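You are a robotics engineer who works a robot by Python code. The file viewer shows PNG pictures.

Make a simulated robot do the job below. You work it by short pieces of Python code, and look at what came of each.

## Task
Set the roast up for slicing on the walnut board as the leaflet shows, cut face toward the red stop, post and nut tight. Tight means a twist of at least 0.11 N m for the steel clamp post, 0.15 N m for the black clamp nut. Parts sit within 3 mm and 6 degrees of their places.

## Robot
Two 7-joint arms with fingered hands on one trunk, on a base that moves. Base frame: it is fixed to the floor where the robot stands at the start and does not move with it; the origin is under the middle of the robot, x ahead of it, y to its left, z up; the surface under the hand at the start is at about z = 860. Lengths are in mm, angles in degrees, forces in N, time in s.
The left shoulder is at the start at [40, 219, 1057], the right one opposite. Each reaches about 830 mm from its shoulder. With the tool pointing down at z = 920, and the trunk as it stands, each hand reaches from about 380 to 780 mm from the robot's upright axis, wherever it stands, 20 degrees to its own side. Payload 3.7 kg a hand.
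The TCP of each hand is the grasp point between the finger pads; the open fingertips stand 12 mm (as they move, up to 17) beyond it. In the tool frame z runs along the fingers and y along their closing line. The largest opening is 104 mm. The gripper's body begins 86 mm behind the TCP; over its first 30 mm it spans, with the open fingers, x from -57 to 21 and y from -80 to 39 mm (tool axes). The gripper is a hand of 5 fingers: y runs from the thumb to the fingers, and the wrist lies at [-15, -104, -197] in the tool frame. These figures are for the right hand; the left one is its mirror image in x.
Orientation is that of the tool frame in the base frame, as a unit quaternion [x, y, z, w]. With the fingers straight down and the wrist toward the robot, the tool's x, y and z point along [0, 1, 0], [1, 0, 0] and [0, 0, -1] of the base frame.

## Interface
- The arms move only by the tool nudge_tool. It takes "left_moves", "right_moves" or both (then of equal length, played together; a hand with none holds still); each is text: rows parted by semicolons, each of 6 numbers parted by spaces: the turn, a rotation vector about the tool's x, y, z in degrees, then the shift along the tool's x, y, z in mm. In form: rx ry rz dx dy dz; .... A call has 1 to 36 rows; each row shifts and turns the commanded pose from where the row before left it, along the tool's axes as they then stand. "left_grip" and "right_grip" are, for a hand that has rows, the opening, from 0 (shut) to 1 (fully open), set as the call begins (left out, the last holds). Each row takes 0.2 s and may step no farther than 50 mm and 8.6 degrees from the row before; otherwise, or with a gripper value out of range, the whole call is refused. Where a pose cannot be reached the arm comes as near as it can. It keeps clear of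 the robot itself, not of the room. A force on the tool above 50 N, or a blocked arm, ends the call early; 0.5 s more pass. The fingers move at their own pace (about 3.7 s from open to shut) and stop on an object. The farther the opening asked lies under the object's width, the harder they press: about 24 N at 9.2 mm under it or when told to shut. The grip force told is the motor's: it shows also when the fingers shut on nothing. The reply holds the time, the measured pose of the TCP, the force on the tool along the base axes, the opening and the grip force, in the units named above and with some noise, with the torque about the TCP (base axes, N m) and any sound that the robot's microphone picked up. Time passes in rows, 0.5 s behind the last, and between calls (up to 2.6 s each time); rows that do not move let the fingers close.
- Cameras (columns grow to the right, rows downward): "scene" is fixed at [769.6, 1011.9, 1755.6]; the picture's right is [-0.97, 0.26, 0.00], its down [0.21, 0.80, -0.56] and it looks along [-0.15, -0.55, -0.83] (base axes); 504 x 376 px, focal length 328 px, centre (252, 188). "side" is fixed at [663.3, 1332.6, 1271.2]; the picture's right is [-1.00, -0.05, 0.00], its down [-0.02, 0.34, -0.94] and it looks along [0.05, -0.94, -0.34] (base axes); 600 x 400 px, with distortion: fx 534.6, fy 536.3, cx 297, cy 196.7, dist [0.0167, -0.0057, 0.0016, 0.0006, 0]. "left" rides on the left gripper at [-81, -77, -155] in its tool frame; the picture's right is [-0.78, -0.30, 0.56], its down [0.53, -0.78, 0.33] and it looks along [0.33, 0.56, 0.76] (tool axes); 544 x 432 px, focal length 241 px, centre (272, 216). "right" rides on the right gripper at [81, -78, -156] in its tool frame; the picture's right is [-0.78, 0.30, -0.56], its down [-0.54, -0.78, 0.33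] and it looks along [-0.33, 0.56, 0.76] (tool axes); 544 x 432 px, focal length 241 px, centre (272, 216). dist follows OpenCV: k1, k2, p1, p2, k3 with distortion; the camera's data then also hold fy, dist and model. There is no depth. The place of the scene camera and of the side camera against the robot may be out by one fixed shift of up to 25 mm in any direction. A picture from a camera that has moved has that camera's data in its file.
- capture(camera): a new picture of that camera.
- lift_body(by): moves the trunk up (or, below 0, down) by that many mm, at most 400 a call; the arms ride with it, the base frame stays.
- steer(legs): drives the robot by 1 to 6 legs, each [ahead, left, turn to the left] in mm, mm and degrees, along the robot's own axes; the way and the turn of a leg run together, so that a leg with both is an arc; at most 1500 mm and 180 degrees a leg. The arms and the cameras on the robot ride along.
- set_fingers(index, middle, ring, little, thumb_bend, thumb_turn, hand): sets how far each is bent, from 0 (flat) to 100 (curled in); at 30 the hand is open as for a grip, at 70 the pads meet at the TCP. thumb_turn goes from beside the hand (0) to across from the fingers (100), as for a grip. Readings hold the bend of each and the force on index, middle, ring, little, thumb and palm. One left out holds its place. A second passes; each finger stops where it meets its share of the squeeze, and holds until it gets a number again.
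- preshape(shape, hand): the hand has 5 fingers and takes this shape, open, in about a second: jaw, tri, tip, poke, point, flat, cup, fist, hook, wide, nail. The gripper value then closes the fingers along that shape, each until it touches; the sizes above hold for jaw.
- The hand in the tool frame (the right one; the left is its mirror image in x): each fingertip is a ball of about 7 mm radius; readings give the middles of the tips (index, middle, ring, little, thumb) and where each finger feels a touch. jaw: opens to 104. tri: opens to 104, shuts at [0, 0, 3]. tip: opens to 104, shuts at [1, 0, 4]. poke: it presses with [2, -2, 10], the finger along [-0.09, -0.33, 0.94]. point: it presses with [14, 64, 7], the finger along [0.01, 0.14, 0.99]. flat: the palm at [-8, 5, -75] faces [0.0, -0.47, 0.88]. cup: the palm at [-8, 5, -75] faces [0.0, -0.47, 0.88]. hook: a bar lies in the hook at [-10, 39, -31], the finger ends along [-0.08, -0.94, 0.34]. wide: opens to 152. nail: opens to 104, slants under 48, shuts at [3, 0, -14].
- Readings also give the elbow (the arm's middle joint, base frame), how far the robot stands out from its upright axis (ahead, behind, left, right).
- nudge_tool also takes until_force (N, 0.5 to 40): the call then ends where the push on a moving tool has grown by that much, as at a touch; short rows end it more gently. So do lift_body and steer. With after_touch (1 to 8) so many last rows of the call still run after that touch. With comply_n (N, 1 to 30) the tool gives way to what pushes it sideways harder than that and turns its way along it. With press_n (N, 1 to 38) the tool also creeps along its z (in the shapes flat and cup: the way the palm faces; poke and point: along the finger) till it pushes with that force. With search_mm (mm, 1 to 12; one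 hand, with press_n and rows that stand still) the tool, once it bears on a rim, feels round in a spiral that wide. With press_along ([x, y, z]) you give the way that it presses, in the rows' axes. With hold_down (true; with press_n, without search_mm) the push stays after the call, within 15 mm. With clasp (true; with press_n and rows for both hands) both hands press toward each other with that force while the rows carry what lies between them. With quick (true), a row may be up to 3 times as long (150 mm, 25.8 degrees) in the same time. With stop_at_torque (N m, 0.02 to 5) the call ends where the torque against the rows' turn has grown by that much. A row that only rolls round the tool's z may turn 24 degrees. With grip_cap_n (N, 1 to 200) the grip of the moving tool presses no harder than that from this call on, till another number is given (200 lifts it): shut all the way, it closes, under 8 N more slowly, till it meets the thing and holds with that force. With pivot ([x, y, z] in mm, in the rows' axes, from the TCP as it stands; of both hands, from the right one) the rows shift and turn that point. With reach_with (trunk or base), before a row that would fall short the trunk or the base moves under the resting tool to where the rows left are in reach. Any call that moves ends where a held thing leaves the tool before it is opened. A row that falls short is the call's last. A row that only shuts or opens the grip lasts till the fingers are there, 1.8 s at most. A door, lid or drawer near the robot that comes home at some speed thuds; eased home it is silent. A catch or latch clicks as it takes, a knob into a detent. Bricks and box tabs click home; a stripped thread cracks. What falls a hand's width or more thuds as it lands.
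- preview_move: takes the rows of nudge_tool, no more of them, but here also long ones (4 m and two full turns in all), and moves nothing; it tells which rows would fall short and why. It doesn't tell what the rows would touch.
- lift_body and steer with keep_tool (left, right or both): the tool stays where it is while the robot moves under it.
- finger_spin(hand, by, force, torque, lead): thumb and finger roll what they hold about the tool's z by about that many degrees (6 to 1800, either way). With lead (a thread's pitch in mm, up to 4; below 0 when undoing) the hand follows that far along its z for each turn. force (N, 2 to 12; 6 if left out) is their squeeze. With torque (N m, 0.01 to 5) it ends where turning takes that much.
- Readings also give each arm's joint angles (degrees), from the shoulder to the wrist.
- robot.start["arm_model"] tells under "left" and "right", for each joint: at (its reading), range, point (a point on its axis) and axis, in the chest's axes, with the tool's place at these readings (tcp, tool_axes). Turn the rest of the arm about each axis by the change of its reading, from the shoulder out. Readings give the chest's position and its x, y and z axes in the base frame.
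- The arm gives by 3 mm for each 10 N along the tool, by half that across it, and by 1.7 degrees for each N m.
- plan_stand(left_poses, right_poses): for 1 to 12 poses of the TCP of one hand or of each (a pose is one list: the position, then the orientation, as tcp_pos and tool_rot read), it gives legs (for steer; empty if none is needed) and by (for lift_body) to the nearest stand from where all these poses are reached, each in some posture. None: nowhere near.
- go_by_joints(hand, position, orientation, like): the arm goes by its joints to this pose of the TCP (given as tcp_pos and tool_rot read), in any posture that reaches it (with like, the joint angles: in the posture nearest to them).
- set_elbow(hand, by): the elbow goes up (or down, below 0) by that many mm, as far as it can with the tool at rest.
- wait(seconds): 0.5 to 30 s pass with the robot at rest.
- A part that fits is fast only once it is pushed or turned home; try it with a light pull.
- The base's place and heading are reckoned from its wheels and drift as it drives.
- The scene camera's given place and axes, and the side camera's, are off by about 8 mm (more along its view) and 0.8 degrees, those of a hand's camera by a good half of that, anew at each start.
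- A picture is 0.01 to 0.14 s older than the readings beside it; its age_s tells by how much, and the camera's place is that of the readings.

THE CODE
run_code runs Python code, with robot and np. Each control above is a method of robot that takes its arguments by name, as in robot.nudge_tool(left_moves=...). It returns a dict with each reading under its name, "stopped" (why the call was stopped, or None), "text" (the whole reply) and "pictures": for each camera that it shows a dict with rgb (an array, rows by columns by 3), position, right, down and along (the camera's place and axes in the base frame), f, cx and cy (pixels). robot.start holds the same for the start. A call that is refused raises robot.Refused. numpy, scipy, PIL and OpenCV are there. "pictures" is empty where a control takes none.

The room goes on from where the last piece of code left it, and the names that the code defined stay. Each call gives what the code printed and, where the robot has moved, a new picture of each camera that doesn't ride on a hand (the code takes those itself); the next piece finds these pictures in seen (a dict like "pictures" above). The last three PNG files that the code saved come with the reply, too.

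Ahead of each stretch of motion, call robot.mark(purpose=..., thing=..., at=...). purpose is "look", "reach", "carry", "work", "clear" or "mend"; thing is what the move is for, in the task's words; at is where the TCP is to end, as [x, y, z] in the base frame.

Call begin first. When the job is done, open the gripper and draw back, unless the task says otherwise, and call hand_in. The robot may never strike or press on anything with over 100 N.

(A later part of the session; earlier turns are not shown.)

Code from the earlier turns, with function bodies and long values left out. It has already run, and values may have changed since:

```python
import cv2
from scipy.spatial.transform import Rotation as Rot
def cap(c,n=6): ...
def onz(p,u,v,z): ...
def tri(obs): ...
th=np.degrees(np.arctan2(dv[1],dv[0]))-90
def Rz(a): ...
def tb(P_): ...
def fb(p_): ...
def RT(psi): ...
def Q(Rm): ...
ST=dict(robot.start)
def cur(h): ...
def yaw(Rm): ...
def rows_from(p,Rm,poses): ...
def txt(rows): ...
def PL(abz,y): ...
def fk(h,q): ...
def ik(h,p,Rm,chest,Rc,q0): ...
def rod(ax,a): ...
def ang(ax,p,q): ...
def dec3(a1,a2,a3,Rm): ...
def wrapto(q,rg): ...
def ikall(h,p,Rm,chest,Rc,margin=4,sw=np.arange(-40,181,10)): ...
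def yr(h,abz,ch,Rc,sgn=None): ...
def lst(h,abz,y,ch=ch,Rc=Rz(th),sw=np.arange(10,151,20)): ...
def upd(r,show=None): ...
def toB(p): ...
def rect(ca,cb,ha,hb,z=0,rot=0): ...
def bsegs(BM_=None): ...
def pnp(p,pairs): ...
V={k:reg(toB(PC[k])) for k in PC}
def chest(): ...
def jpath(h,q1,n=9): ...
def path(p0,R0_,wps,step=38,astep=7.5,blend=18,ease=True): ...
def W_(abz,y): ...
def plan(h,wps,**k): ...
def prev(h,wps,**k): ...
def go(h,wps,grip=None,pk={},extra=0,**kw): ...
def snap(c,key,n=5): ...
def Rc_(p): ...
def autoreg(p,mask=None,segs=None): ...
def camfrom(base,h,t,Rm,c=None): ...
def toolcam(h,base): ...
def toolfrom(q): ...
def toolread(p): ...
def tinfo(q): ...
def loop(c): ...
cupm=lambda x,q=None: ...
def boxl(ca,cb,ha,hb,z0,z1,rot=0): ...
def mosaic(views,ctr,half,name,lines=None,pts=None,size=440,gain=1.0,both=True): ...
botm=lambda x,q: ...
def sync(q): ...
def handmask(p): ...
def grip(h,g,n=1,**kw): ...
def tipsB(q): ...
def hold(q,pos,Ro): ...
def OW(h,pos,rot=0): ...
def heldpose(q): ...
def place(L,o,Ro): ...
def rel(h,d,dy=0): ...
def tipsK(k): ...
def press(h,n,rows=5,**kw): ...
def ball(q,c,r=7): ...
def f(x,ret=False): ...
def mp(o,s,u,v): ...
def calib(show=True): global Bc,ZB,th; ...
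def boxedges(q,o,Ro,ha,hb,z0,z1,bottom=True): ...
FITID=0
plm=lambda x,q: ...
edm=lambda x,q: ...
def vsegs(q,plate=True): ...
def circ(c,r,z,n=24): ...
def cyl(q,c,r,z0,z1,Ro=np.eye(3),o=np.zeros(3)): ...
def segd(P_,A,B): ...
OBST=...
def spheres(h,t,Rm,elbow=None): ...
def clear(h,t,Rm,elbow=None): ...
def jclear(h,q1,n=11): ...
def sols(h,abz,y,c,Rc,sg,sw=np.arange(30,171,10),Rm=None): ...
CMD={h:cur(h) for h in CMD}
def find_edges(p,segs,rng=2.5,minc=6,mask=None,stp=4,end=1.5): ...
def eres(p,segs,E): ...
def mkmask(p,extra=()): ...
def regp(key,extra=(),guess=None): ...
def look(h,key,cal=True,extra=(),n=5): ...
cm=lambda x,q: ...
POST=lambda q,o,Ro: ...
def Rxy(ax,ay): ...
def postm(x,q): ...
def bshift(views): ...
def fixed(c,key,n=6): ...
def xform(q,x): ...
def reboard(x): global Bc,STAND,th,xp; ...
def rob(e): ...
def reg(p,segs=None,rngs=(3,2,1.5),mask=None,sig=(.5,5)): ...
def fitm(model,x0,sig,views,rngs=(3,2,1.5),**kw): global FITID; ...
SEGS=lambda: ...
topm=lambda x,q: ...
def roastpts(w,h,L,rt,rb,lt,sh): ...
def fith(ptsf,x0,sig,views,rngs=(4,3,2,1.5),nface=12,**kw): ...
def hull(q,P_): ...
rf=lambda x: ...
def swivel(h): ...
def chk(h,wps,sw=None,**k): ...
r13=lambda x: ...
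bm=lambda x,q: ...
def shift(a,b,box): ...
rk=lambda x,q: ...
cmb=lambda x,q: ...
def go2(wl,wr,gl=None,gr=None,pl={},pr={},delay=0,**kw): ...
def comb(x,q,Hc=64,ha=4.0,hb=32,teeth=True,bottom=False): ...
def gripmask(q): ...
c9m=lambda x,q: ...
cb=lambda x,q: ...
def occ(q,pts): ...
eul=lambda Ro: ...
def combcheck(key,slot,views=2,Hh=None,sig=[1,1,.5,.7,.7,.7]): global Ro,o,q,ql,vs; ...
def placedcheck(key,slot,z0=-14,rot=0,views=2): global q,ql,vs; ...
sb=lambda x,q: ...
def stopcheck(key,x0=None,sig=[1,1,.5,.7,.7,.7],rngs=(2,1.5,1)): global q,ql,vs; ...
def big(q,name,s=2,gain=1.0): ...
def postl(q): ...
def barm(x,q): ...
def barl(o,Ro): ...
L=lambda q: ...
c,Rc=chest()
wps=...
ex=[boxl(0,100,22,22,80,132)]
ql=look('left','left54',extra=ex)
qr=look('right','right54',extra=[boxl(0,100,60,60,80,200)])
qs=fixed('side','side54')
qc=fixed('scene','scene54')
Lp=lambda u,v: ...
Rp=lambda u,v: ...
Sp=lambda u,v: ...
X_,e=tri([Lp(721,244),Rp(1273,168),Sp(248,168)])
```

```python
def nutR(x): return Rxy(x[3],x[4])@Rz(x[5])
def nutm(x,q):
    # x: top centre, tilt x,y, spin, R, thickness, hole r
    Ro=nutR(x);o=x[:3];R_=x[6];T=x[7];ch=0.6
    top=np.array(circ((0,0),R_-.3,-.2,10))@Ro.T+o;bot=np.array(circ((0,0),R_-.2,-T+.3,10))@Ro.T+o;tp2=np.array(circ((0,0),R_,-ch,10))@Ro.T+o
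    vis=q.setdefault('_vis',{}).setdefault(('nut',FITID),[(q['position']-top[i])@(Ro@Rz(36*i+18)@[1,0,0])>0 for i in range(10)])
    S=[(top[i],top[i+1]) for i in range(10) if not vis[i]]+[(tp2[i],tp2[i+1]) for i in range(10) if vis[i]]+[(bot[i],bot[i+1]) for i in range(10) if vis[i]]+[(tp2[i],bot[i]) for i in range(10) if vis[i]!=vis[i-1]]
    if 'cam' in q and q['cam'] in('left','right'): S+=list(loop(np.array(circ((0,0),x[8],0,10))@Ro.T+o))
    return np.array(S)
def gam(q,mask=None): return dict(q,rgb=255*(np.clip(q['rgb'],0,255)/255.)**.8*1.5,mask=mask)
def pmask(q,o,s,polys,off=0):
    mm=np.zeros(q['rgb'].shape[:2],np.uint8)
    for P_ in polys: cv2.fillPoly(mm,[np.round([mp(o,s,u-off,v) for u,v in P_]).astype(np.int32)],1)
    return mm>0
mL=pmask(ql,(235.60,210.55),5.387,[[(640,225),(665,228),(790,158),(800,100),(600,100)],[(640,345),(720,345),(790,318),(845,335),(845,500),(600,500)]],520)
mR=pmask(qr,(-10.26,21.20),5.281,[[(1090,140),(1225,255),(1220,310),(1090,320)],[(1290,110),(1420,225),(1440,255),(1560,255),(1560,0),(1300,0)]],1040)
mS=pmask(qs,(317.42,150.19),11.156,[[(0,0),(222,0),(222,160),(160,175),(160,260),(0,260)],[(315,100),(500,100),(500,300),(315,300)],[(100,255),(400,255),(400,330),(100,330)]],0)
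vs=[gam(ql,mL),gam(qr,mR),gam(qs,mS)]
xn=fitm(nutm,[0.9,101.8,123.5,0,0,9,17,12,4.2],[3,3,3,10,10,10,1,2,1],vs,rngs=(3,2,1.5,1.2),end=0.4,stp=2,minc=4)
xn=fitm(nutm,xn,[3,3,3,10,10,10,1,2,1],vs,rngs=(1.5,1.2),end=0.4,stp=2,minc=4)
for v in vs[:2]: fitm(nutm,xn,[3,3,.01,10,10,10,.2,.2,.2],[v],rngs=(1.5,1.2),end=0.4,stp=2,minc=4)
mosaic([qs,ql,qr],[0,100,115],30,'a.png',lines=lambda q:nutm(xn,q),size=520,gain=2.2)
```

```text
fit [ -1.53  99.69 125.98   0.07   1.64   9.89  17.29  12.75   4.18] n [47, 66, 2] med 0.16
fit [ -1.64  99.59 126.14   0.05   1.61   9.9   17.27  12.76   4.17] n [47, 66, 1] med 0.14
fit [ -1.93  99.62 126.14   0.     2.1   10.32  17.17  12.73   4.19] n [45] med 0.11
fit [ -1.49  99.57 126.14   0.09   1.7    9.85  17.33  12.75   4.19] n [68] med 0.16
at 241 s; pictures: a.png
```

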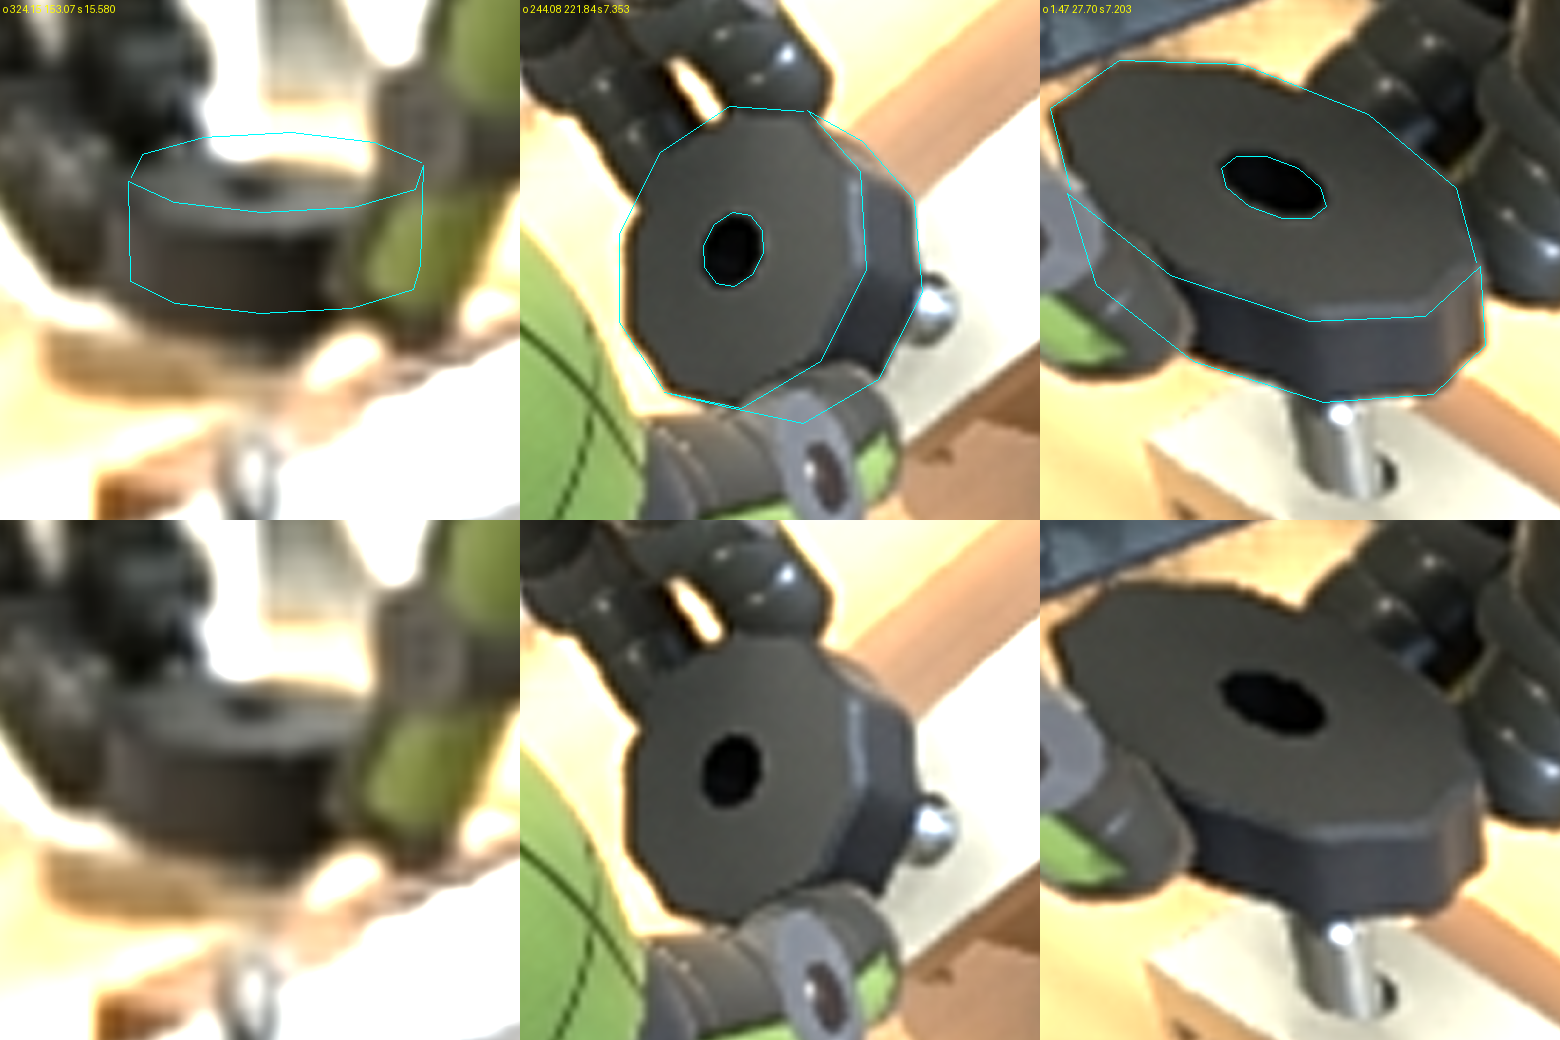

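```python
t,Rm=toolfrom(ql)
xl=fitm(nutm,np.r_[0,101,123.4,xn[3:]],[3,3,.01,10,10,10,1,1,.5],[vs[0]],rngs=(2,1.5,1.2),end=0.4,stp=2,minc=4)
print('in tool',Rm.T@(xl[:3]-t))
xr_=fitm(nutm,np.r_[0.5,101.5,123.4,xn[3:]],[3,3,.01,10,10,10,1,1,.5],[vs[1]],rngs=(2,1.5,1.2),end=0.4,stp=2,minc=4)
for q in(ql,qr):
    mm=occ(q,[np.concatenate(boxl(0,100,19,19,108,125))]+[np.array([p_+d for d in np.r_[np.eye(3),-np.eye(3)]*12]+[p_+[0,0,40]]) for p_ in tipsB(ql)])|handmask(q)
    fitm(barm,[0.5,100.6,80,0,0,0.5],[2,2,.01,.5,.01,2],[dict(q,mask=mm)],end=0.5,stp=2)
    fitm(postm,[0,100.6,0,0,0,11],[2,2,.01,.01,.01,.01],[dict(q,mask=mm|occ(q,[np.concatenate(boxl(0,60,14,56,64,81))]))],end=0.5,stp=2)
mosaic([qs,ql,qr],[0,100,100],40,'a.png',lines=lambda q:list(nutm(xl,q))+postl(q)+barl(np.array([.3,100.6,80]),Rz(180.5)),size=520,gain=1.3)
```

```text
fit [ -0.32 100.83 123.4    0.1    2.28  10.36  17.44  12.84   4.26] n [45] med 0.11
in tool [-0.12  1.26 -2.64]
fit [  0.5  101.5  123.4    0.09   1.68  10.05  17.56  12.88   4.25] n [69] med 0.17
fit [  0.71 100.42  80.    -0.69  -0.    -0.17] n [117] med 0.10
fit [  0.04 100.18  -0.     0.     0.    11.  ] n [12] med 0.06
fit [  1.46 100.11  80.    -0.33  -0.    -0.41] n [135] med 0.14
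fit [  0.14 100.65  -0.     0.     0.    11.  ] n [20] med 0.05
at 241 s; pictures: a.png
```

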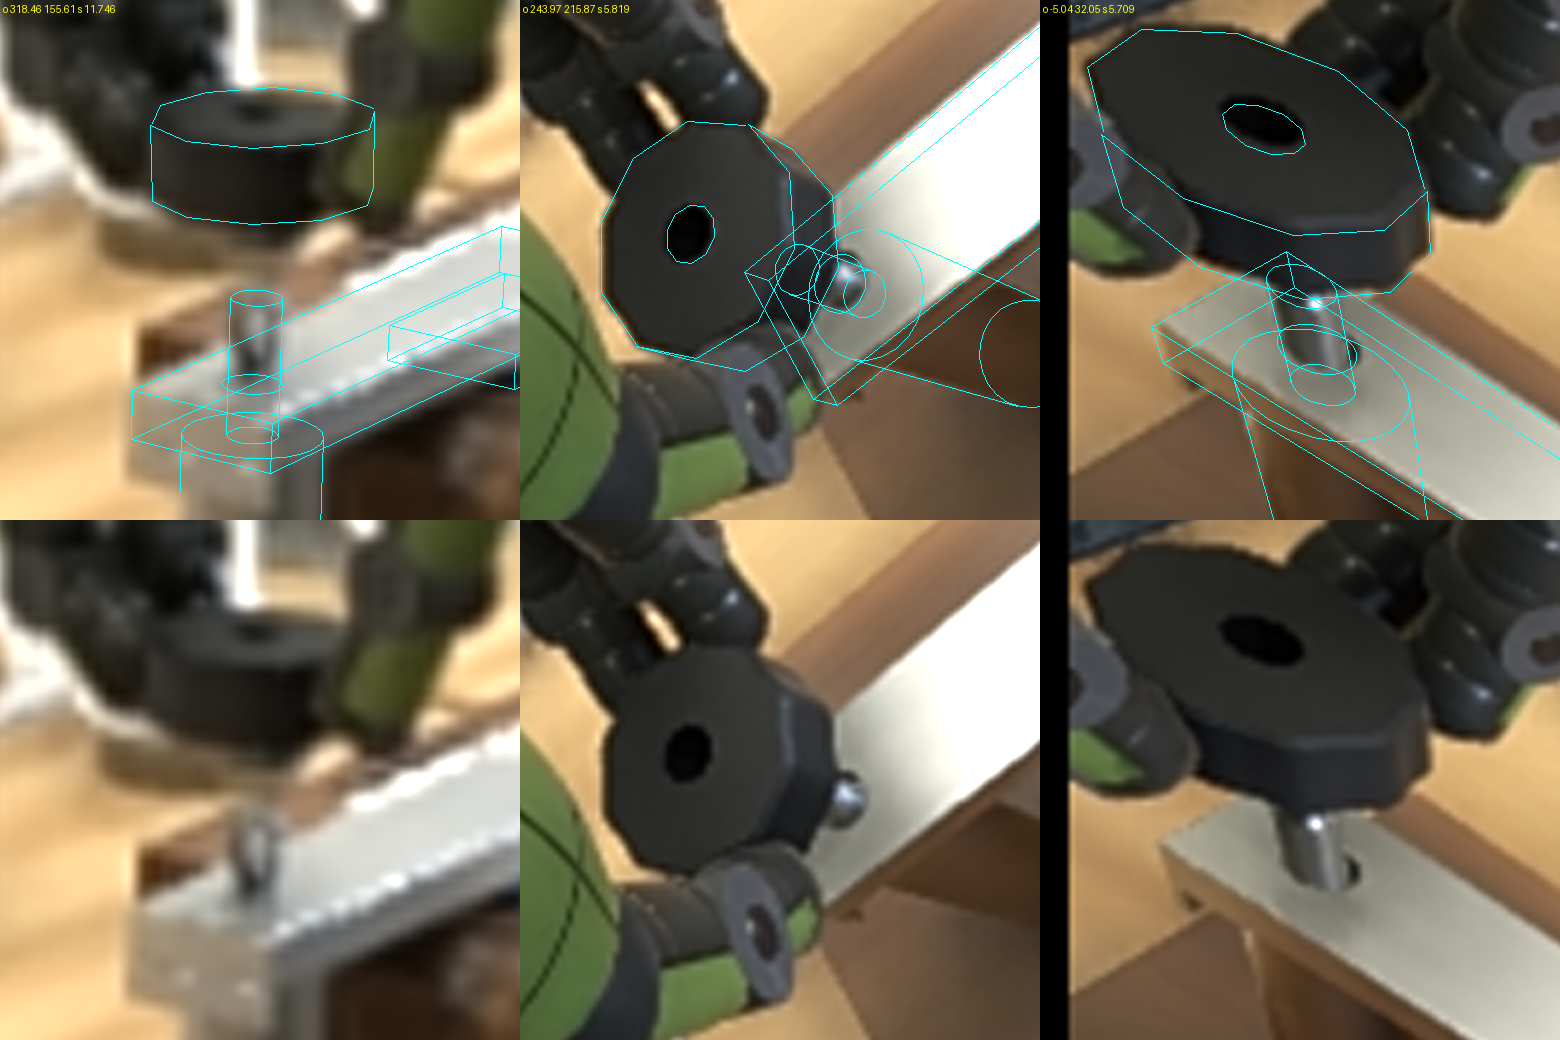

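```python
hold(ql,[-0.25,100.9,123.35],Rxy(0.1,1.9));sync(ql)
r=go('left',[OW('left',(0.1,100.45,114.5),0)],pk=dict(step=5),until_force=2.5)
def views(n,zl=80,zh=126,cal=False):
    global ql,qr,qs,qc
    ql=look('left','left%d'%n,cal=cal,extra=[boxl(0,100,22,22,zl,zh)]);qs=fixed('side','side%d'%n)
    p=cap('right',5);qr=dict(V['right54']);qr['rgb']=p['rgb'];V['right%d'%n]=qr
def fingmask(q,tips,Rm):
    P=[]
    for i,sg in((0,1),(1,1),(4,-1)):
        p_=tips[i];P.append(np.array([p_+Rm@[0,sg*2,0]+d for d in np.r_[np.eye(3),-np.eye(3)]*8.5]+[p_+Rm@[0,sg*14,-22]+d for d in np.r_[np.eye(3),-np.eye(3)]*12]))
    return occ(q,P)
def fitnut(x0,which=(0,1),zs=.01):
    t,Rm=toolfrom(ql);tp=tipsB(ql);o=[]
    for i in which:
        q=(ql,qr,qs)[i];o.append(fitm(nutm,x0,[3,3,zs,5,5,10,.1,.1,.1],[gam(q,fingmask(q,tp,Rm))],rngs=(2.5,1.5,1.2),end=0.4,stp=2,minc=4))
    print('in tool',Rm.T@(o[0][:3]-t));return o
views(55);o,Ro=heldpose(ql)
f=fitnut(np.r_[o,0,0,10.3,17.45,12.85,4.25])
mosaic([qs,ql,qr],[0,100,100],36,'a.png',lines=lambda q:list(nutm(f[0],q))+postl(q),size=520,gain=1.6)
```

```text
held [-0.05  1.32 -2.59]
t 241.4 stop None {'left_touch': [[-5.7, 16.9, 3.4], [6.4, 17.3, 3.7], None, None, [-1.4, -14.8, 2.1]], "left joints allow a turn about the tool's z of": [230.0, -100.0]}
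 tcp [ -2.35  99.68 112.01] yaw -8.25 tilt [1.93 0.28] F [-0.68  0.99 -0.1 ] T [-0.04  0.04  0.02]
 w 28.6 gf 14.3 ff [6.6, 5.8, 0.1, 0.0, 12.0, 0.0] q [116.4, 3.8, -110.1, 110.8, 68.9, -72.3, 107.2]
 rows 2 meas-cmd [-1.25 -1.02  0.14] [-0.05  0.15 -0.23]
left55 n 120 med 0.06 c [-0.03 -0.15 -0.17  0.09 -0.2   0.48]
vis tool [ -1.38  99.73 112.37] yaw -8.03 tilt [2.1  0.19]
   read [ -1.88  99.45 112.49] -8.22 [1.98 0.18]
held obj at [ -0.18  99.49 115.  ] rot [-0.15 -0.02 -0.01]
fit [ -0.23  99.48 115.    -0.46   0.16  10.27  17.44  12.85   4.25] n [54] med 0.09
fit [  0.42 100.22 115.    -0.23  -0.06  11.22  17.53  12.86   4.24] n [68] med 0.17
in tool [-0.06  1.26 -2.59]
at 241 s; pictures: scene, side, a.png
```

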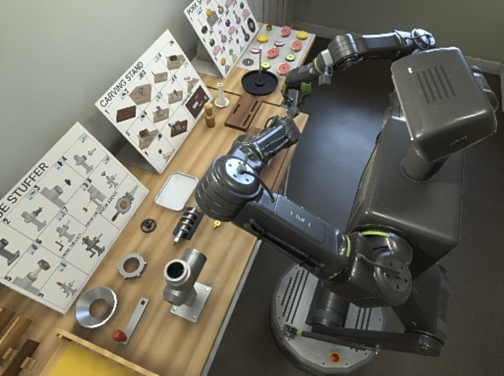

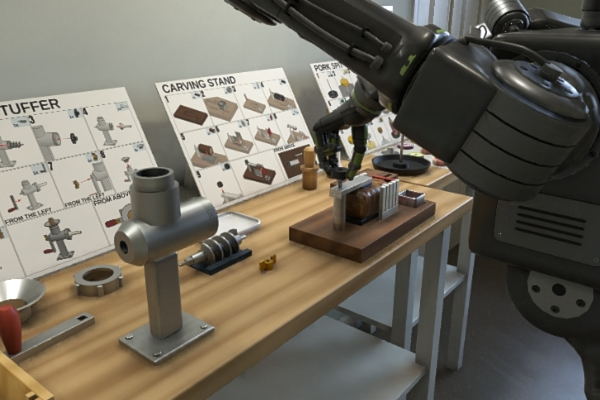

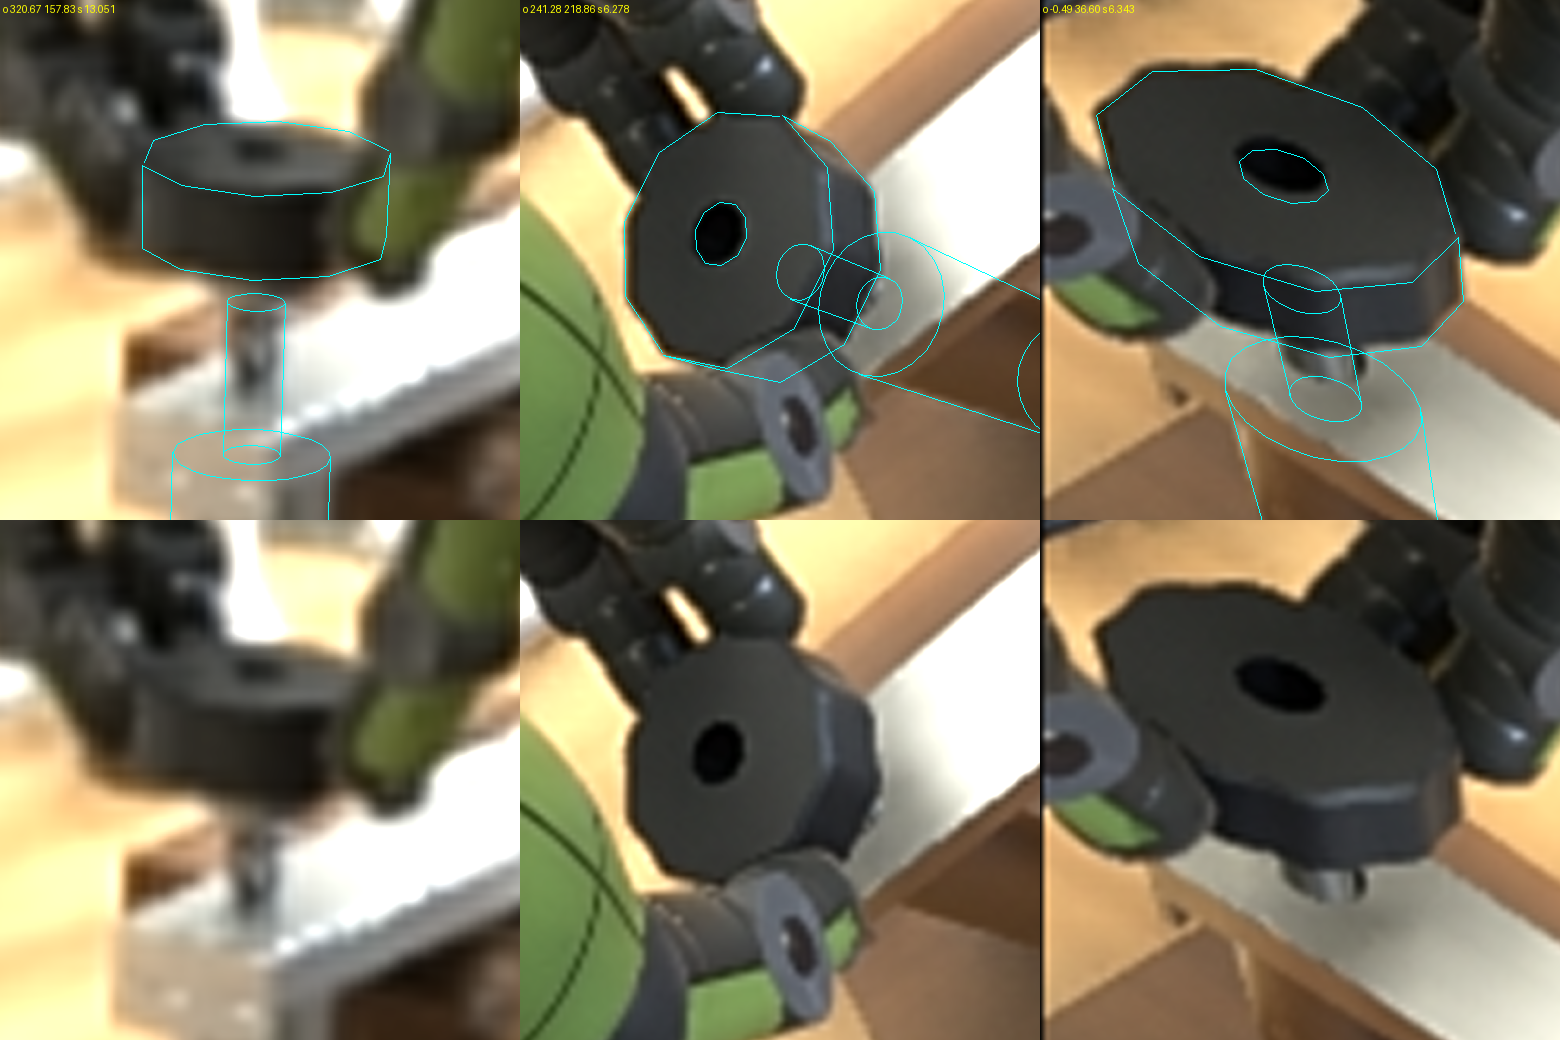

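```python
sync(ql)
r=go('left',[rel('left',(0.15,0.75,-1.5)),rel('left',(0.15,0.8,-15))],pk=dict(step=1.8,blend=0.5),until_force=2.5)
print(ST['left_touch'])
views(56);o,Ro=heldpose(ql)
f=fitnut(np.r_[o,0,0,10.3,17.45,12.85,4.25])
mosaic([qs,ql,qr],[0,100,98],36,'a.png',lines=lambda q:list(nutm(f[0],q))+postl(q),size=520,gain=1.6)
```

```text
t 242.8 stop stopped in row 4 (left hand): the force on the tool changed by as much as was asked; the commanded pose now lies on the row's line, as far along as the tool got {'left_touch': [[-5.5, 16.5, 4.0], [6.8, 14.7, 2.7], None, None, [-0.8, -15.1, 2.9]], "left joints allow a turn about the tool's z of": [230.0, -100.0], 'stopped in row 4 (left hand)': "the force on the tool changed by as much as was asked; the commanded pose now lies on the row's line, as far along as the tool got"}
 tcp [ -0.27 101.59 110.31] yaw -8.25 tilt [1.93 0.28] F [-2.1  -0.83 -1.2 ] T [-0.04 -0.    0.02]
 w 28.5 gf 14.1 ff [6.4, 5.2, 0.1, 0.1, 12.6, 0.1] q [116.0, 4.1, -110.4, 110.9, 68.5, -72.1, 107.3]
 rows 11 meas-cmd [ 0.96  1.06 12.94] [ 0.1   0.17 -0.22]
[[-5.5, 16.5, 4.0], [6.8, 14.7, 2.7], None, None, [-0.8, -15.1, 2.9]]
left56 n 122 med 0.06 c [-0.05 -0.09 -0.09  0.94  0.32  0.54]
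vis tool [ -0.74 101.37 109.92] yaw -8.03 tilt [2.03 0.22]
   read [ -0.48 101.41 110.85] -8.16 [1.98 0.2 ]
held obj at [  0.46 101.13 112.55] rot [-0.11  0.05 -0.02]
fit [  0.1  100.97 112.55  -1.69   0.75  11.9   17.45  12.86   4.25] n [51] med 0.09
fit [  0.65 101.5  112.55  -1.8    0.48  11.86  17.51  12.88   4.25] n [66] med 0.11
in tool [-0.26  0.98 -2.6 ]
at 243 s; pictures: scene, side, a.png
```

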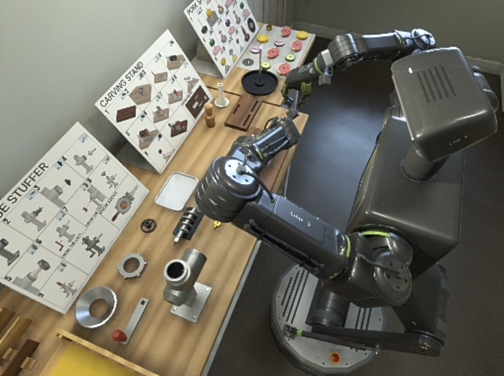

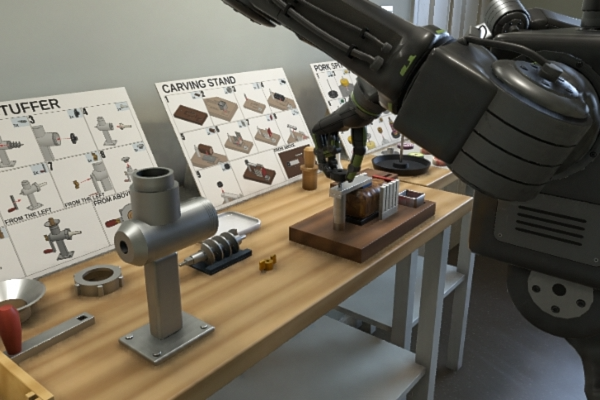

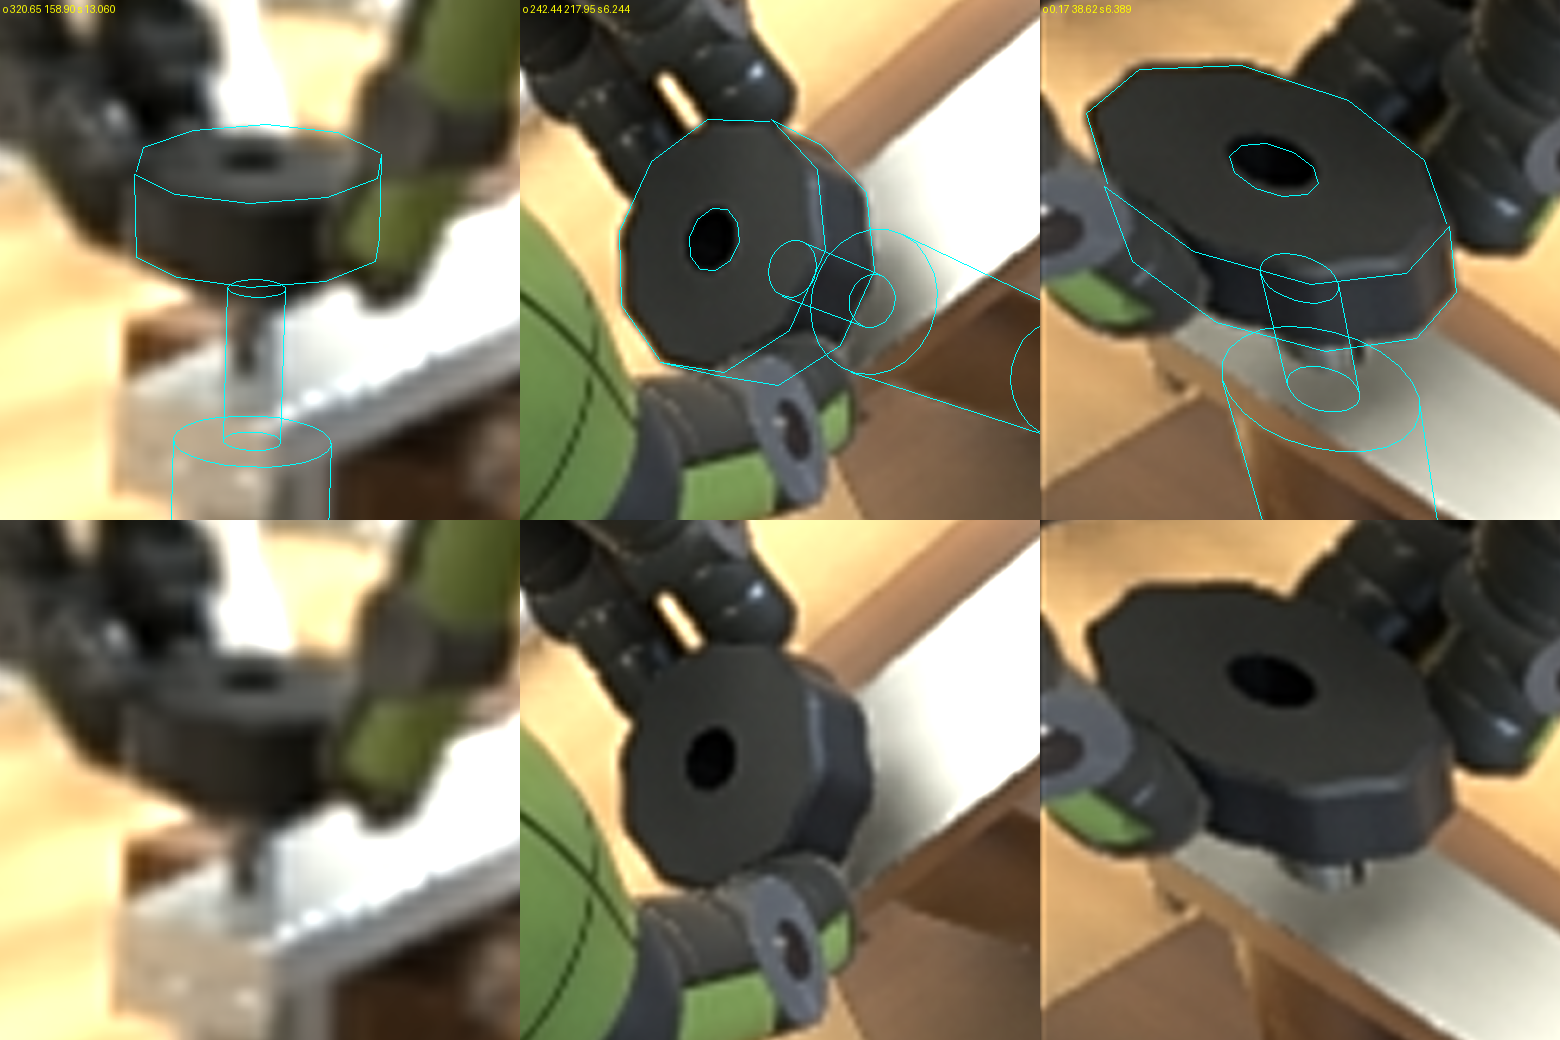

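```python
sync(ql)
r=go('left',[rel('left',(-0.4,-0.5,-1)),rel('left',(-0.45,-0.55,-13))],pk=dict(step=1.8,blend=0.5),until_force=3.5)
print(ST['left_touch'])
views(57);o,Ro=heldpose(ql)
f=fitnut(np.r_[o,0,0,11.5,17.45,12.85,4.25])
mosaic([qs,ql,qr],[0,100,98],36,'a.png',lines=lambda q:list(nutm(f[0],q))+postl(q),size=520,gain=1.6)
print(r['text'][:1500])
```

```text
t 245.2 stop stopped in row 9 (left hand): the force on the tool changed by as much as was asked; the commanded pose now lies on the row's line, as far along as the tool got {'left_touch': [[-7.4, 16.7, 4.1], [6.1, 16.8, 2.9], None, None, [-1.0, -15.4, 2.3]], "left joints allow a turn about the tool's z of": [230.0, -100.0], 'stopped in row 9 (left hand)': "the force on the tool changed by as much as was asked; the commanded pose now lies on the row's line, as far along as the tool got"}
 tcp [ -1.72  99.99 100.31] yaw -8.25 tilt [1.93 0.28] F [-1.49 -2.6   1.6 ] T [-0.01  0.01 -0.04]
 w 28.5 gf 13.8 ff [7.3, 5.3, 0.0, 0.1, 12.3, 0.1] q [114.9, 3.7, -111.2, 111.1, 67.0, -72.0, 108.3]
 rows 9 meas-cmd [-0.53 -0.83  3.4 ] [ 0.07  0.1  -0.21]
[[-7.4, 16.7, 4.1], [6.1, 16.8, 2.9], None, None, [-1.0, -15.4, 2.3]]
left57 n 120 med 0.05 c [-0.04 -0.1  -0.08 -0.05  0.21  0.4 ]
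vis tool [ -1.19 100.85 100.63] yaw -8.07 tilt [1.97 0.26]
   read [ -1.35 100.28 100.81] -8.18 [1.91 0.22]
held obj at [  0.02 100.61 103.25] rot [-0.08  0.1  -0.05]
fit [ -0.3  100.15 103.25  -0.17  -0.    11.47  17.46  12.86   4.25] n [50] med 0.12
fit [ -0.04 100.64 103.25   0.01   0.54  11.1   17.51  12.87   4.25] n [57] med 0.09
in tool [-0.54  1.07 -2.6 ]
time: 245.2
left_tcp_pos: [620.6, 416.3, 988.7]
left_tool_rot: [0.916, 0.401, 0.011, 0.013]
left_contact_force: [-2.7, -1.3, 1.6]
left_torque: [0.0, 0.01, -0.04]
left_grip_width: 28.5
left_grasp_force: 13.8
left_shape: tri
left_bend: [60.0, 60.0, 100.0, 100.0, 59.0, 100.0]
left_finger forces: [7.3, 5.3, 0.0, 0.1, 12.3, 0.1]
left_fingertips: [[-9.0, 20.1, 4.2], [8.5, 21.4, 4.0], [25.0, -3.6, -65.2], [37.0, -5.8, -71.2], [-1.0, -19.9, 2.1]]
left_touch: [[-7.4, 16.7, 4.1], [6.1, 16.8, 2.9], -, -, [-1.0, -15.4, 2.3]]
left_joint angles: [114.9, 3.7, -111.2, 111.1, 67.0, -72.0, 108.3]
left_elbow: [725.0, 707.0, 1306.2]
right_tcp_pos: [428.0, 263.5, 1062.6]
right_tool_rot: [0.886, 0.463, 0.0, 0.003]
right_contact_force: [0.9, -0.5, 0.0]
right_torque: [0.02, 0.02, 0.01]
right_grip_width: 13.6
right_grasp_force: 0.0
right_shape: tri
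right_bend: [65.0, 64.0, 95.0, 96.0, 65.0, 100.0]
right_finger forces: [0.0, 0.0, 0.0, 0.1, 0.0, 0.0]
right_fingertips: [[9.1, 13.8, 3.5], [-7.9, 14.0, 4.5], [-24.7, -6.4, -55.8], [-36.4, -8.8, -61.9], [0.8, -14.5, 2.6]]
right_joint angles: [138.7, 89.4, -117.5, 139.4, -101.9, 78.9, -130.4]
right_elbow: [59.1, 258.9, 1190.8]
left joints allow a turn about the tool's z of: [230.0, -100.0]
trunk travel left (down, up): [-414.0, 57.0]
robot x, y, heading: [325.1, 727.9, -36.9]
stands out: [480.0, 334.0, 288.0, 605.0]
chest position: [326.2, 722.3, 1176.1]
chest axes: [[0.8037, -0.5951, -0.0011], [0.5951, 0.8037, 0.0025], [-0.0006, -0.0026, 1.0]]
stopped in ro
at 245 s; pictures: scene, side, a.png
```

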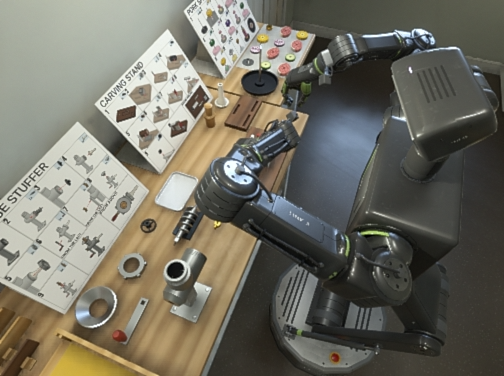

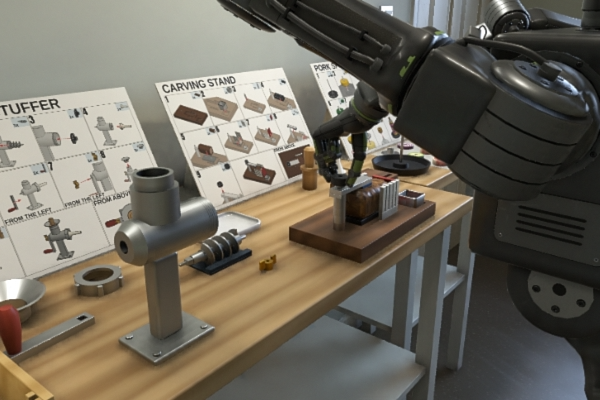

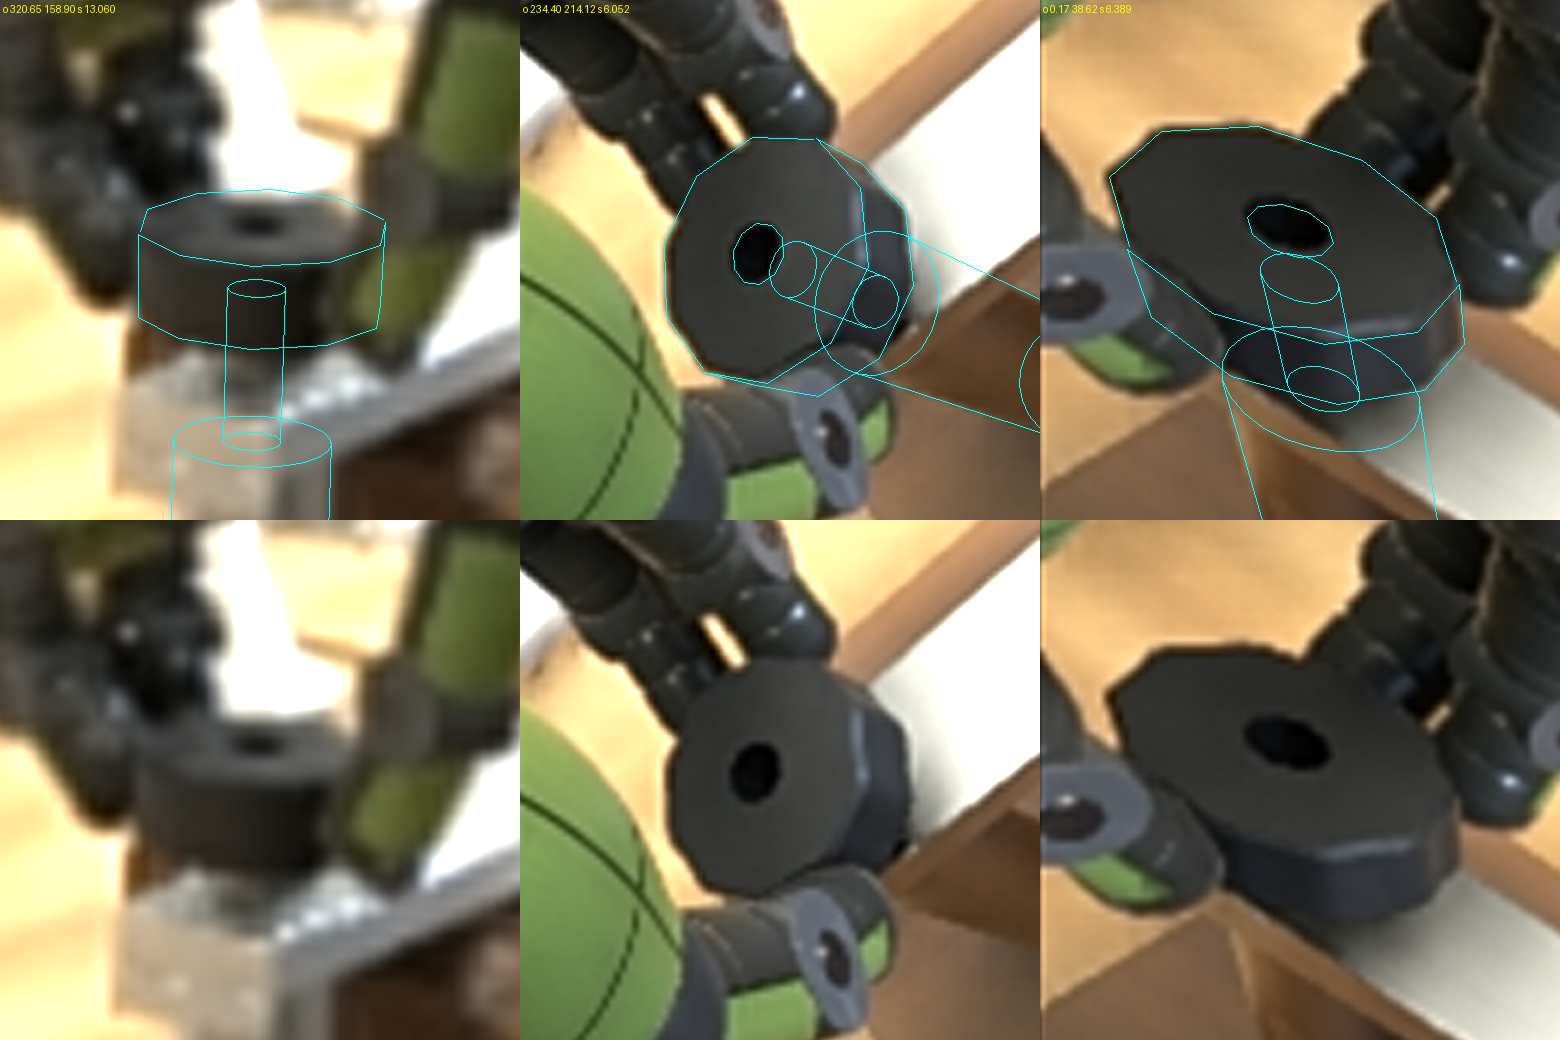

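```python
t,Rm=toolfrom(ql);ax=Rm.T@np.array([0,0,-1.]);print(ax)
rows=[np.r_[ax*a_,0,0,0] for a_ in[4]+[8.2]*18+[4]]
pv=robot.preview_move(left_moves=txt(rows));print(pv['text'][:300])
assert 'every row' in pv['text']
robot.mark(purpose='work',thing='black clamp nut',at=list(fb((0,100.6,96.5))))
try:
    r=upd(robot.nudge_tool(left_moves=txt(rows),pivot=[-0.1,1.2,0],press_n=3,comply_n=2,stop_at_torque=0.14),'left')
except robot.Refused as e: print('REF',e)
print(ST['left_touch'],'elbow',tb(ST['left_elbow']))
views(58);o,Ro=heldpose(ql)
sp=(11.3+Rot.from_matrix(Ro).as_euler('xyz',degrees=True)[2])%36
f=fitnut(np.r_[o,0,0,sp,17.45,12.85,4.25])
print(sp,bshift([qs,dict(qr,mask=V['right54']['mask'])]))
mosaic([qs,ql,qr],[0,100,98],40,'a.png',lines=lambda q:list(nutm(f[0],q))+postl(q),size=520,gain=1.6)
```

```text
[-0.01 -0.03  1.  ]
every row is in reach
left fingertips at the last pose, as now bent (base frame): [[604.0, 432.0, 985.0], [599.0, 416.0, 985.0], [619.0, 392.0, 1053.0], [618.0, 380.0, 1060.0], [640.0, 412.0, 986.0]]
t 249.6 stop None {'left_touch': [[-5.7, 15.9, 4.2], [6.1, 15.5, 4.3], None, None, [-1.1, -16.5, 2.9]], "left joints allow a turn about the tool's z of": [70.0, -260.0]}
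 tcp [  0.28  99.55 101.11] yaw 196.32 tilt [-1.55 -1.63] F [0.12 1.06 3.1 ] T [0.02 0.01 0.04]
 w 27.6 gf 14.7 ff [7.2, 5.5, 0.1, 0.1, 12.3, 0.0] q [88.7, -1.8, -86.0, 55.9, 125.1, -99.9, -100.2]
[[-5.7, 15.9, 4.2], [6.1, 15.5, 4.3], None, None, [-1.1, -16.5, 2.9]] elbow [-57.24 368.28 283.31]
left58 n 101 med 0.09 c [-0.07 -0.02 -0.12  1.21 -0.2   0.98]
vis tool [ -0.01 100.69  99.53] yaw -163.58 tilt [-1.53 -1.51]
   read [  0.34 100.2  100.94] 196.29 [-1.52 -1.54]
held obj at [ -1.21 100.43 102.16] rot [   0.41    0.06 -155.55]
fit [ -0.8   99.9  102.16   3.89  -1.71  35.69  17.46  12.89   4.25] n [56] med 0.19
fit [  0.45 100.62 102.16   0.69   0.4   38.32  17.47  12.86   4.24] n [35] med 0.13
in tool [ 0.58  1.07 -2.58]
fit [0.   0.18 0.01] n [89, 104] med 0.06
35.75438123409046 [0.   0.18 0.01]
at 250 s; pictures: scene, side, a.png
```

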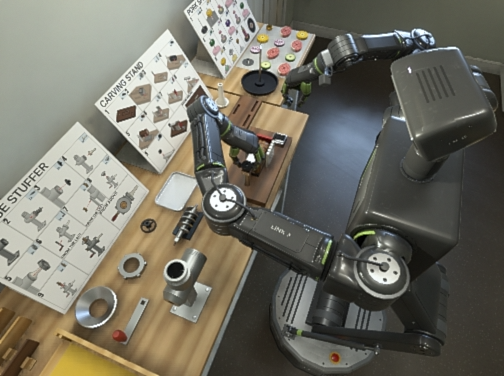

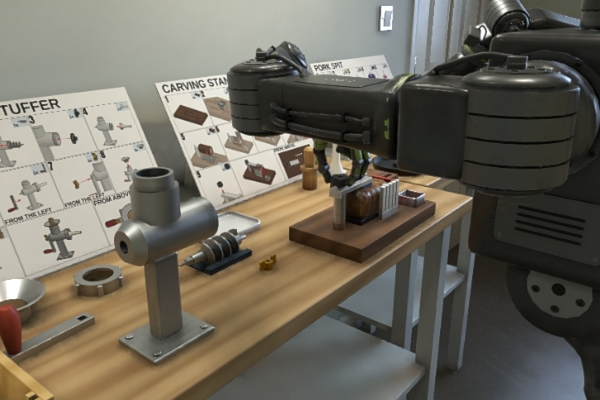

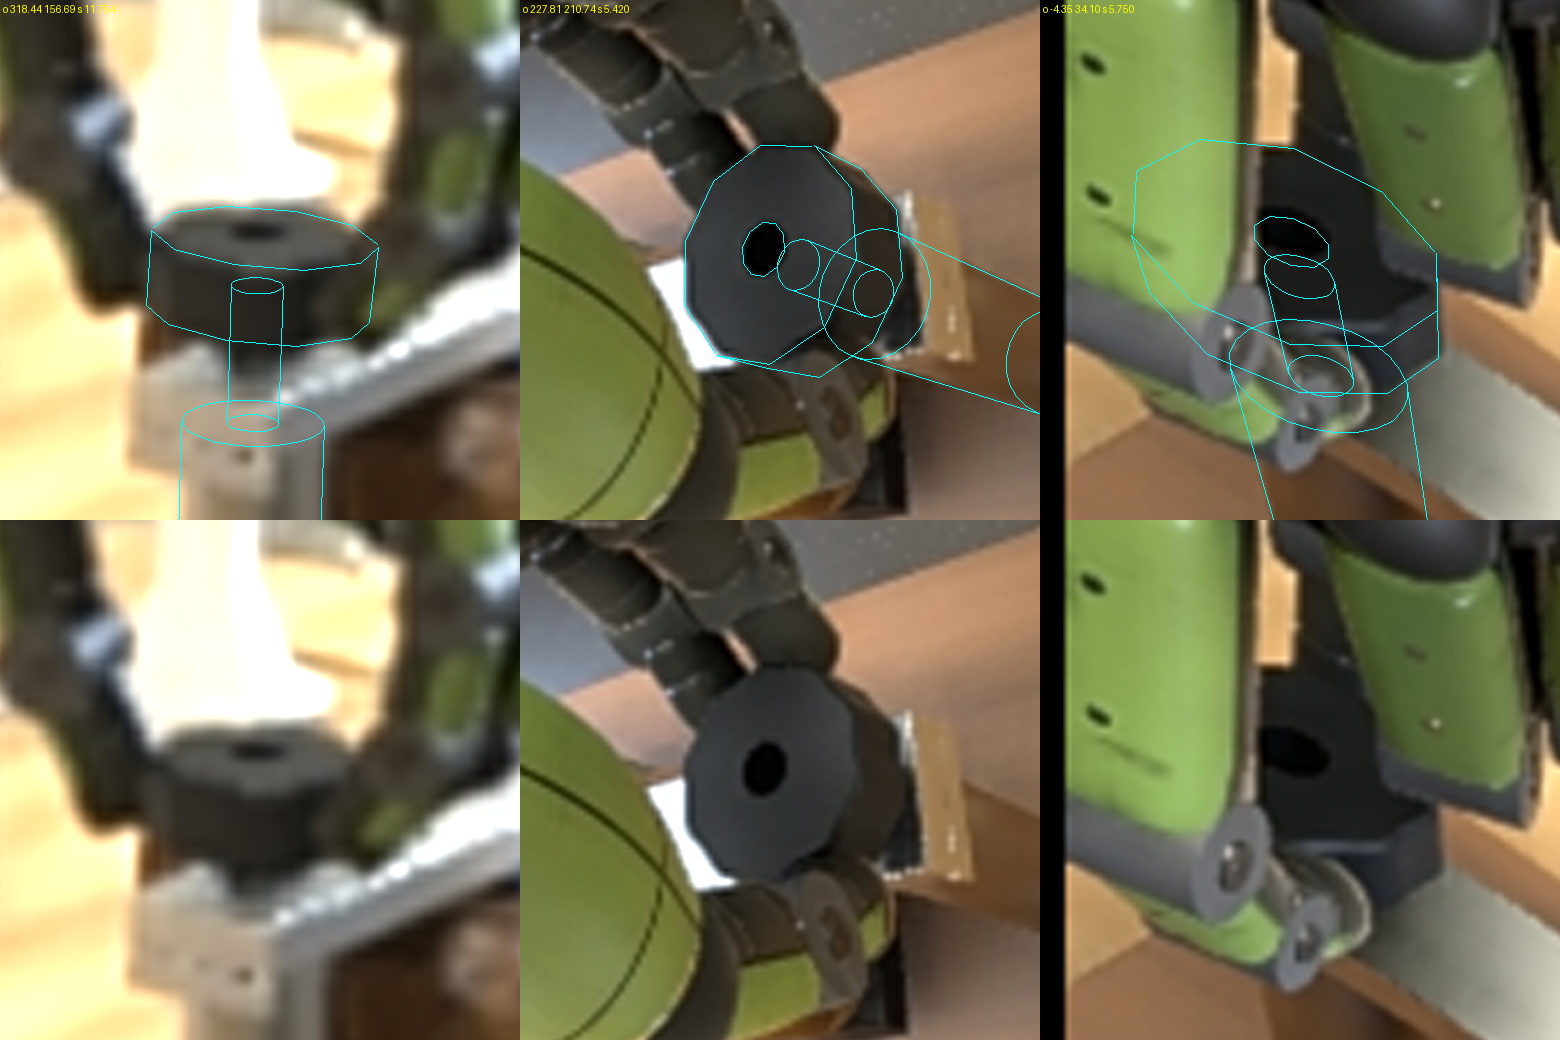

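```python
sync(ql);t,Rm=toolfrom(ql)
p0,R0_=CMD['left']
y0=yaw(Rm)
# row 1: open; row 2: level, rise by the push's give and begin to turn; then pure rolls
R1=RT(th+y0+6)
rows=[np.zeros(6)]+rows_from(p0,R0_,[(p0+[0,0,1.5],R1)])+[np.r_[0,0,-a_,0,0,0] for a_ in[12,17,17,17,17,17,17,14,10]]
print(sum(r_[2] for r_ in rows))
r=upd(robot.nudge_tool(left_moves=txt(rows),left_grip=50/104),'left')
print('elbow',tb(ST['left_elbow']),swivel('left'))
views(59,cal=True);t,Rm=toolfrom(ql)
def fitfree(z0,sp,vv):
    t,Rm=toolfrom(ql);tp=tipsB(ql);o=[]
    for q,c_ in vv:
        o.append(fitm(nutm,np.r_[c_,z0,0,0,sp,17.47,12.86,4.25],[.01,.01,3,.01,.01,10,.05,.05,.05],[gam(q,fingmask(q,tp,Rm))],rngs=(2.5,1.5,1.2),end=0.4,stp=2,minc=4))
    return o
f=fitfree(102.4,37,[(ql,(-0.3,100.15)),(qr,(-0.04,100.64))])
print('nut in tool',Rm.T@(f[0][:3]-t))
mosaic([qs,ql,qr],[0,100,98],40,'a.png',lines=lambda q:list(nutm(f[0],q)),size=520,gain=1.6)
```

```text
-143.98240668362538
t 253.2 stop None {"left joints allow a turn about the tool's z of": [210.0, -120.0]}
 tcp [ -0.23 101.01 100.61] yaw -19.99 tilt [0.03 0.41] F [0.46 0.92 0.6 ] T [-0.03 -0.01  0.04]
 w 51.0 gf 0.0 ff [0.0, 0.1, 0.1, 0.1, 0.0, 0.1] q [106.3, 10.4, -103.7, 111.4, 62.9, -71.6, 91.1]
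elbow [-64.84 433.06 372.81] 110
left59 n 127 med 0.07 c [ 0.03 -0.1  -0.07  0.82 -0.59  0.94]
vis tool [  1.09 100.4  100.37] yaw -19.87 tilt [0.15 0.35]
   read [  0.35 101.13 101.15] -19.94 [0.04 0.36]
fit [ -0.3  100.15 101.58  -0.    -0.    35.71  17.47  12.86   4.25] n [84] med 0.30
fit [ -0.04 100.64 101.67  -0.    -0.    32.84  17.5   12.86   4.25] n [91] med 0.32
nut in tool [-0.7  -1.22 -1.22]
at 253 s; pictures: scene, side, a.png
```

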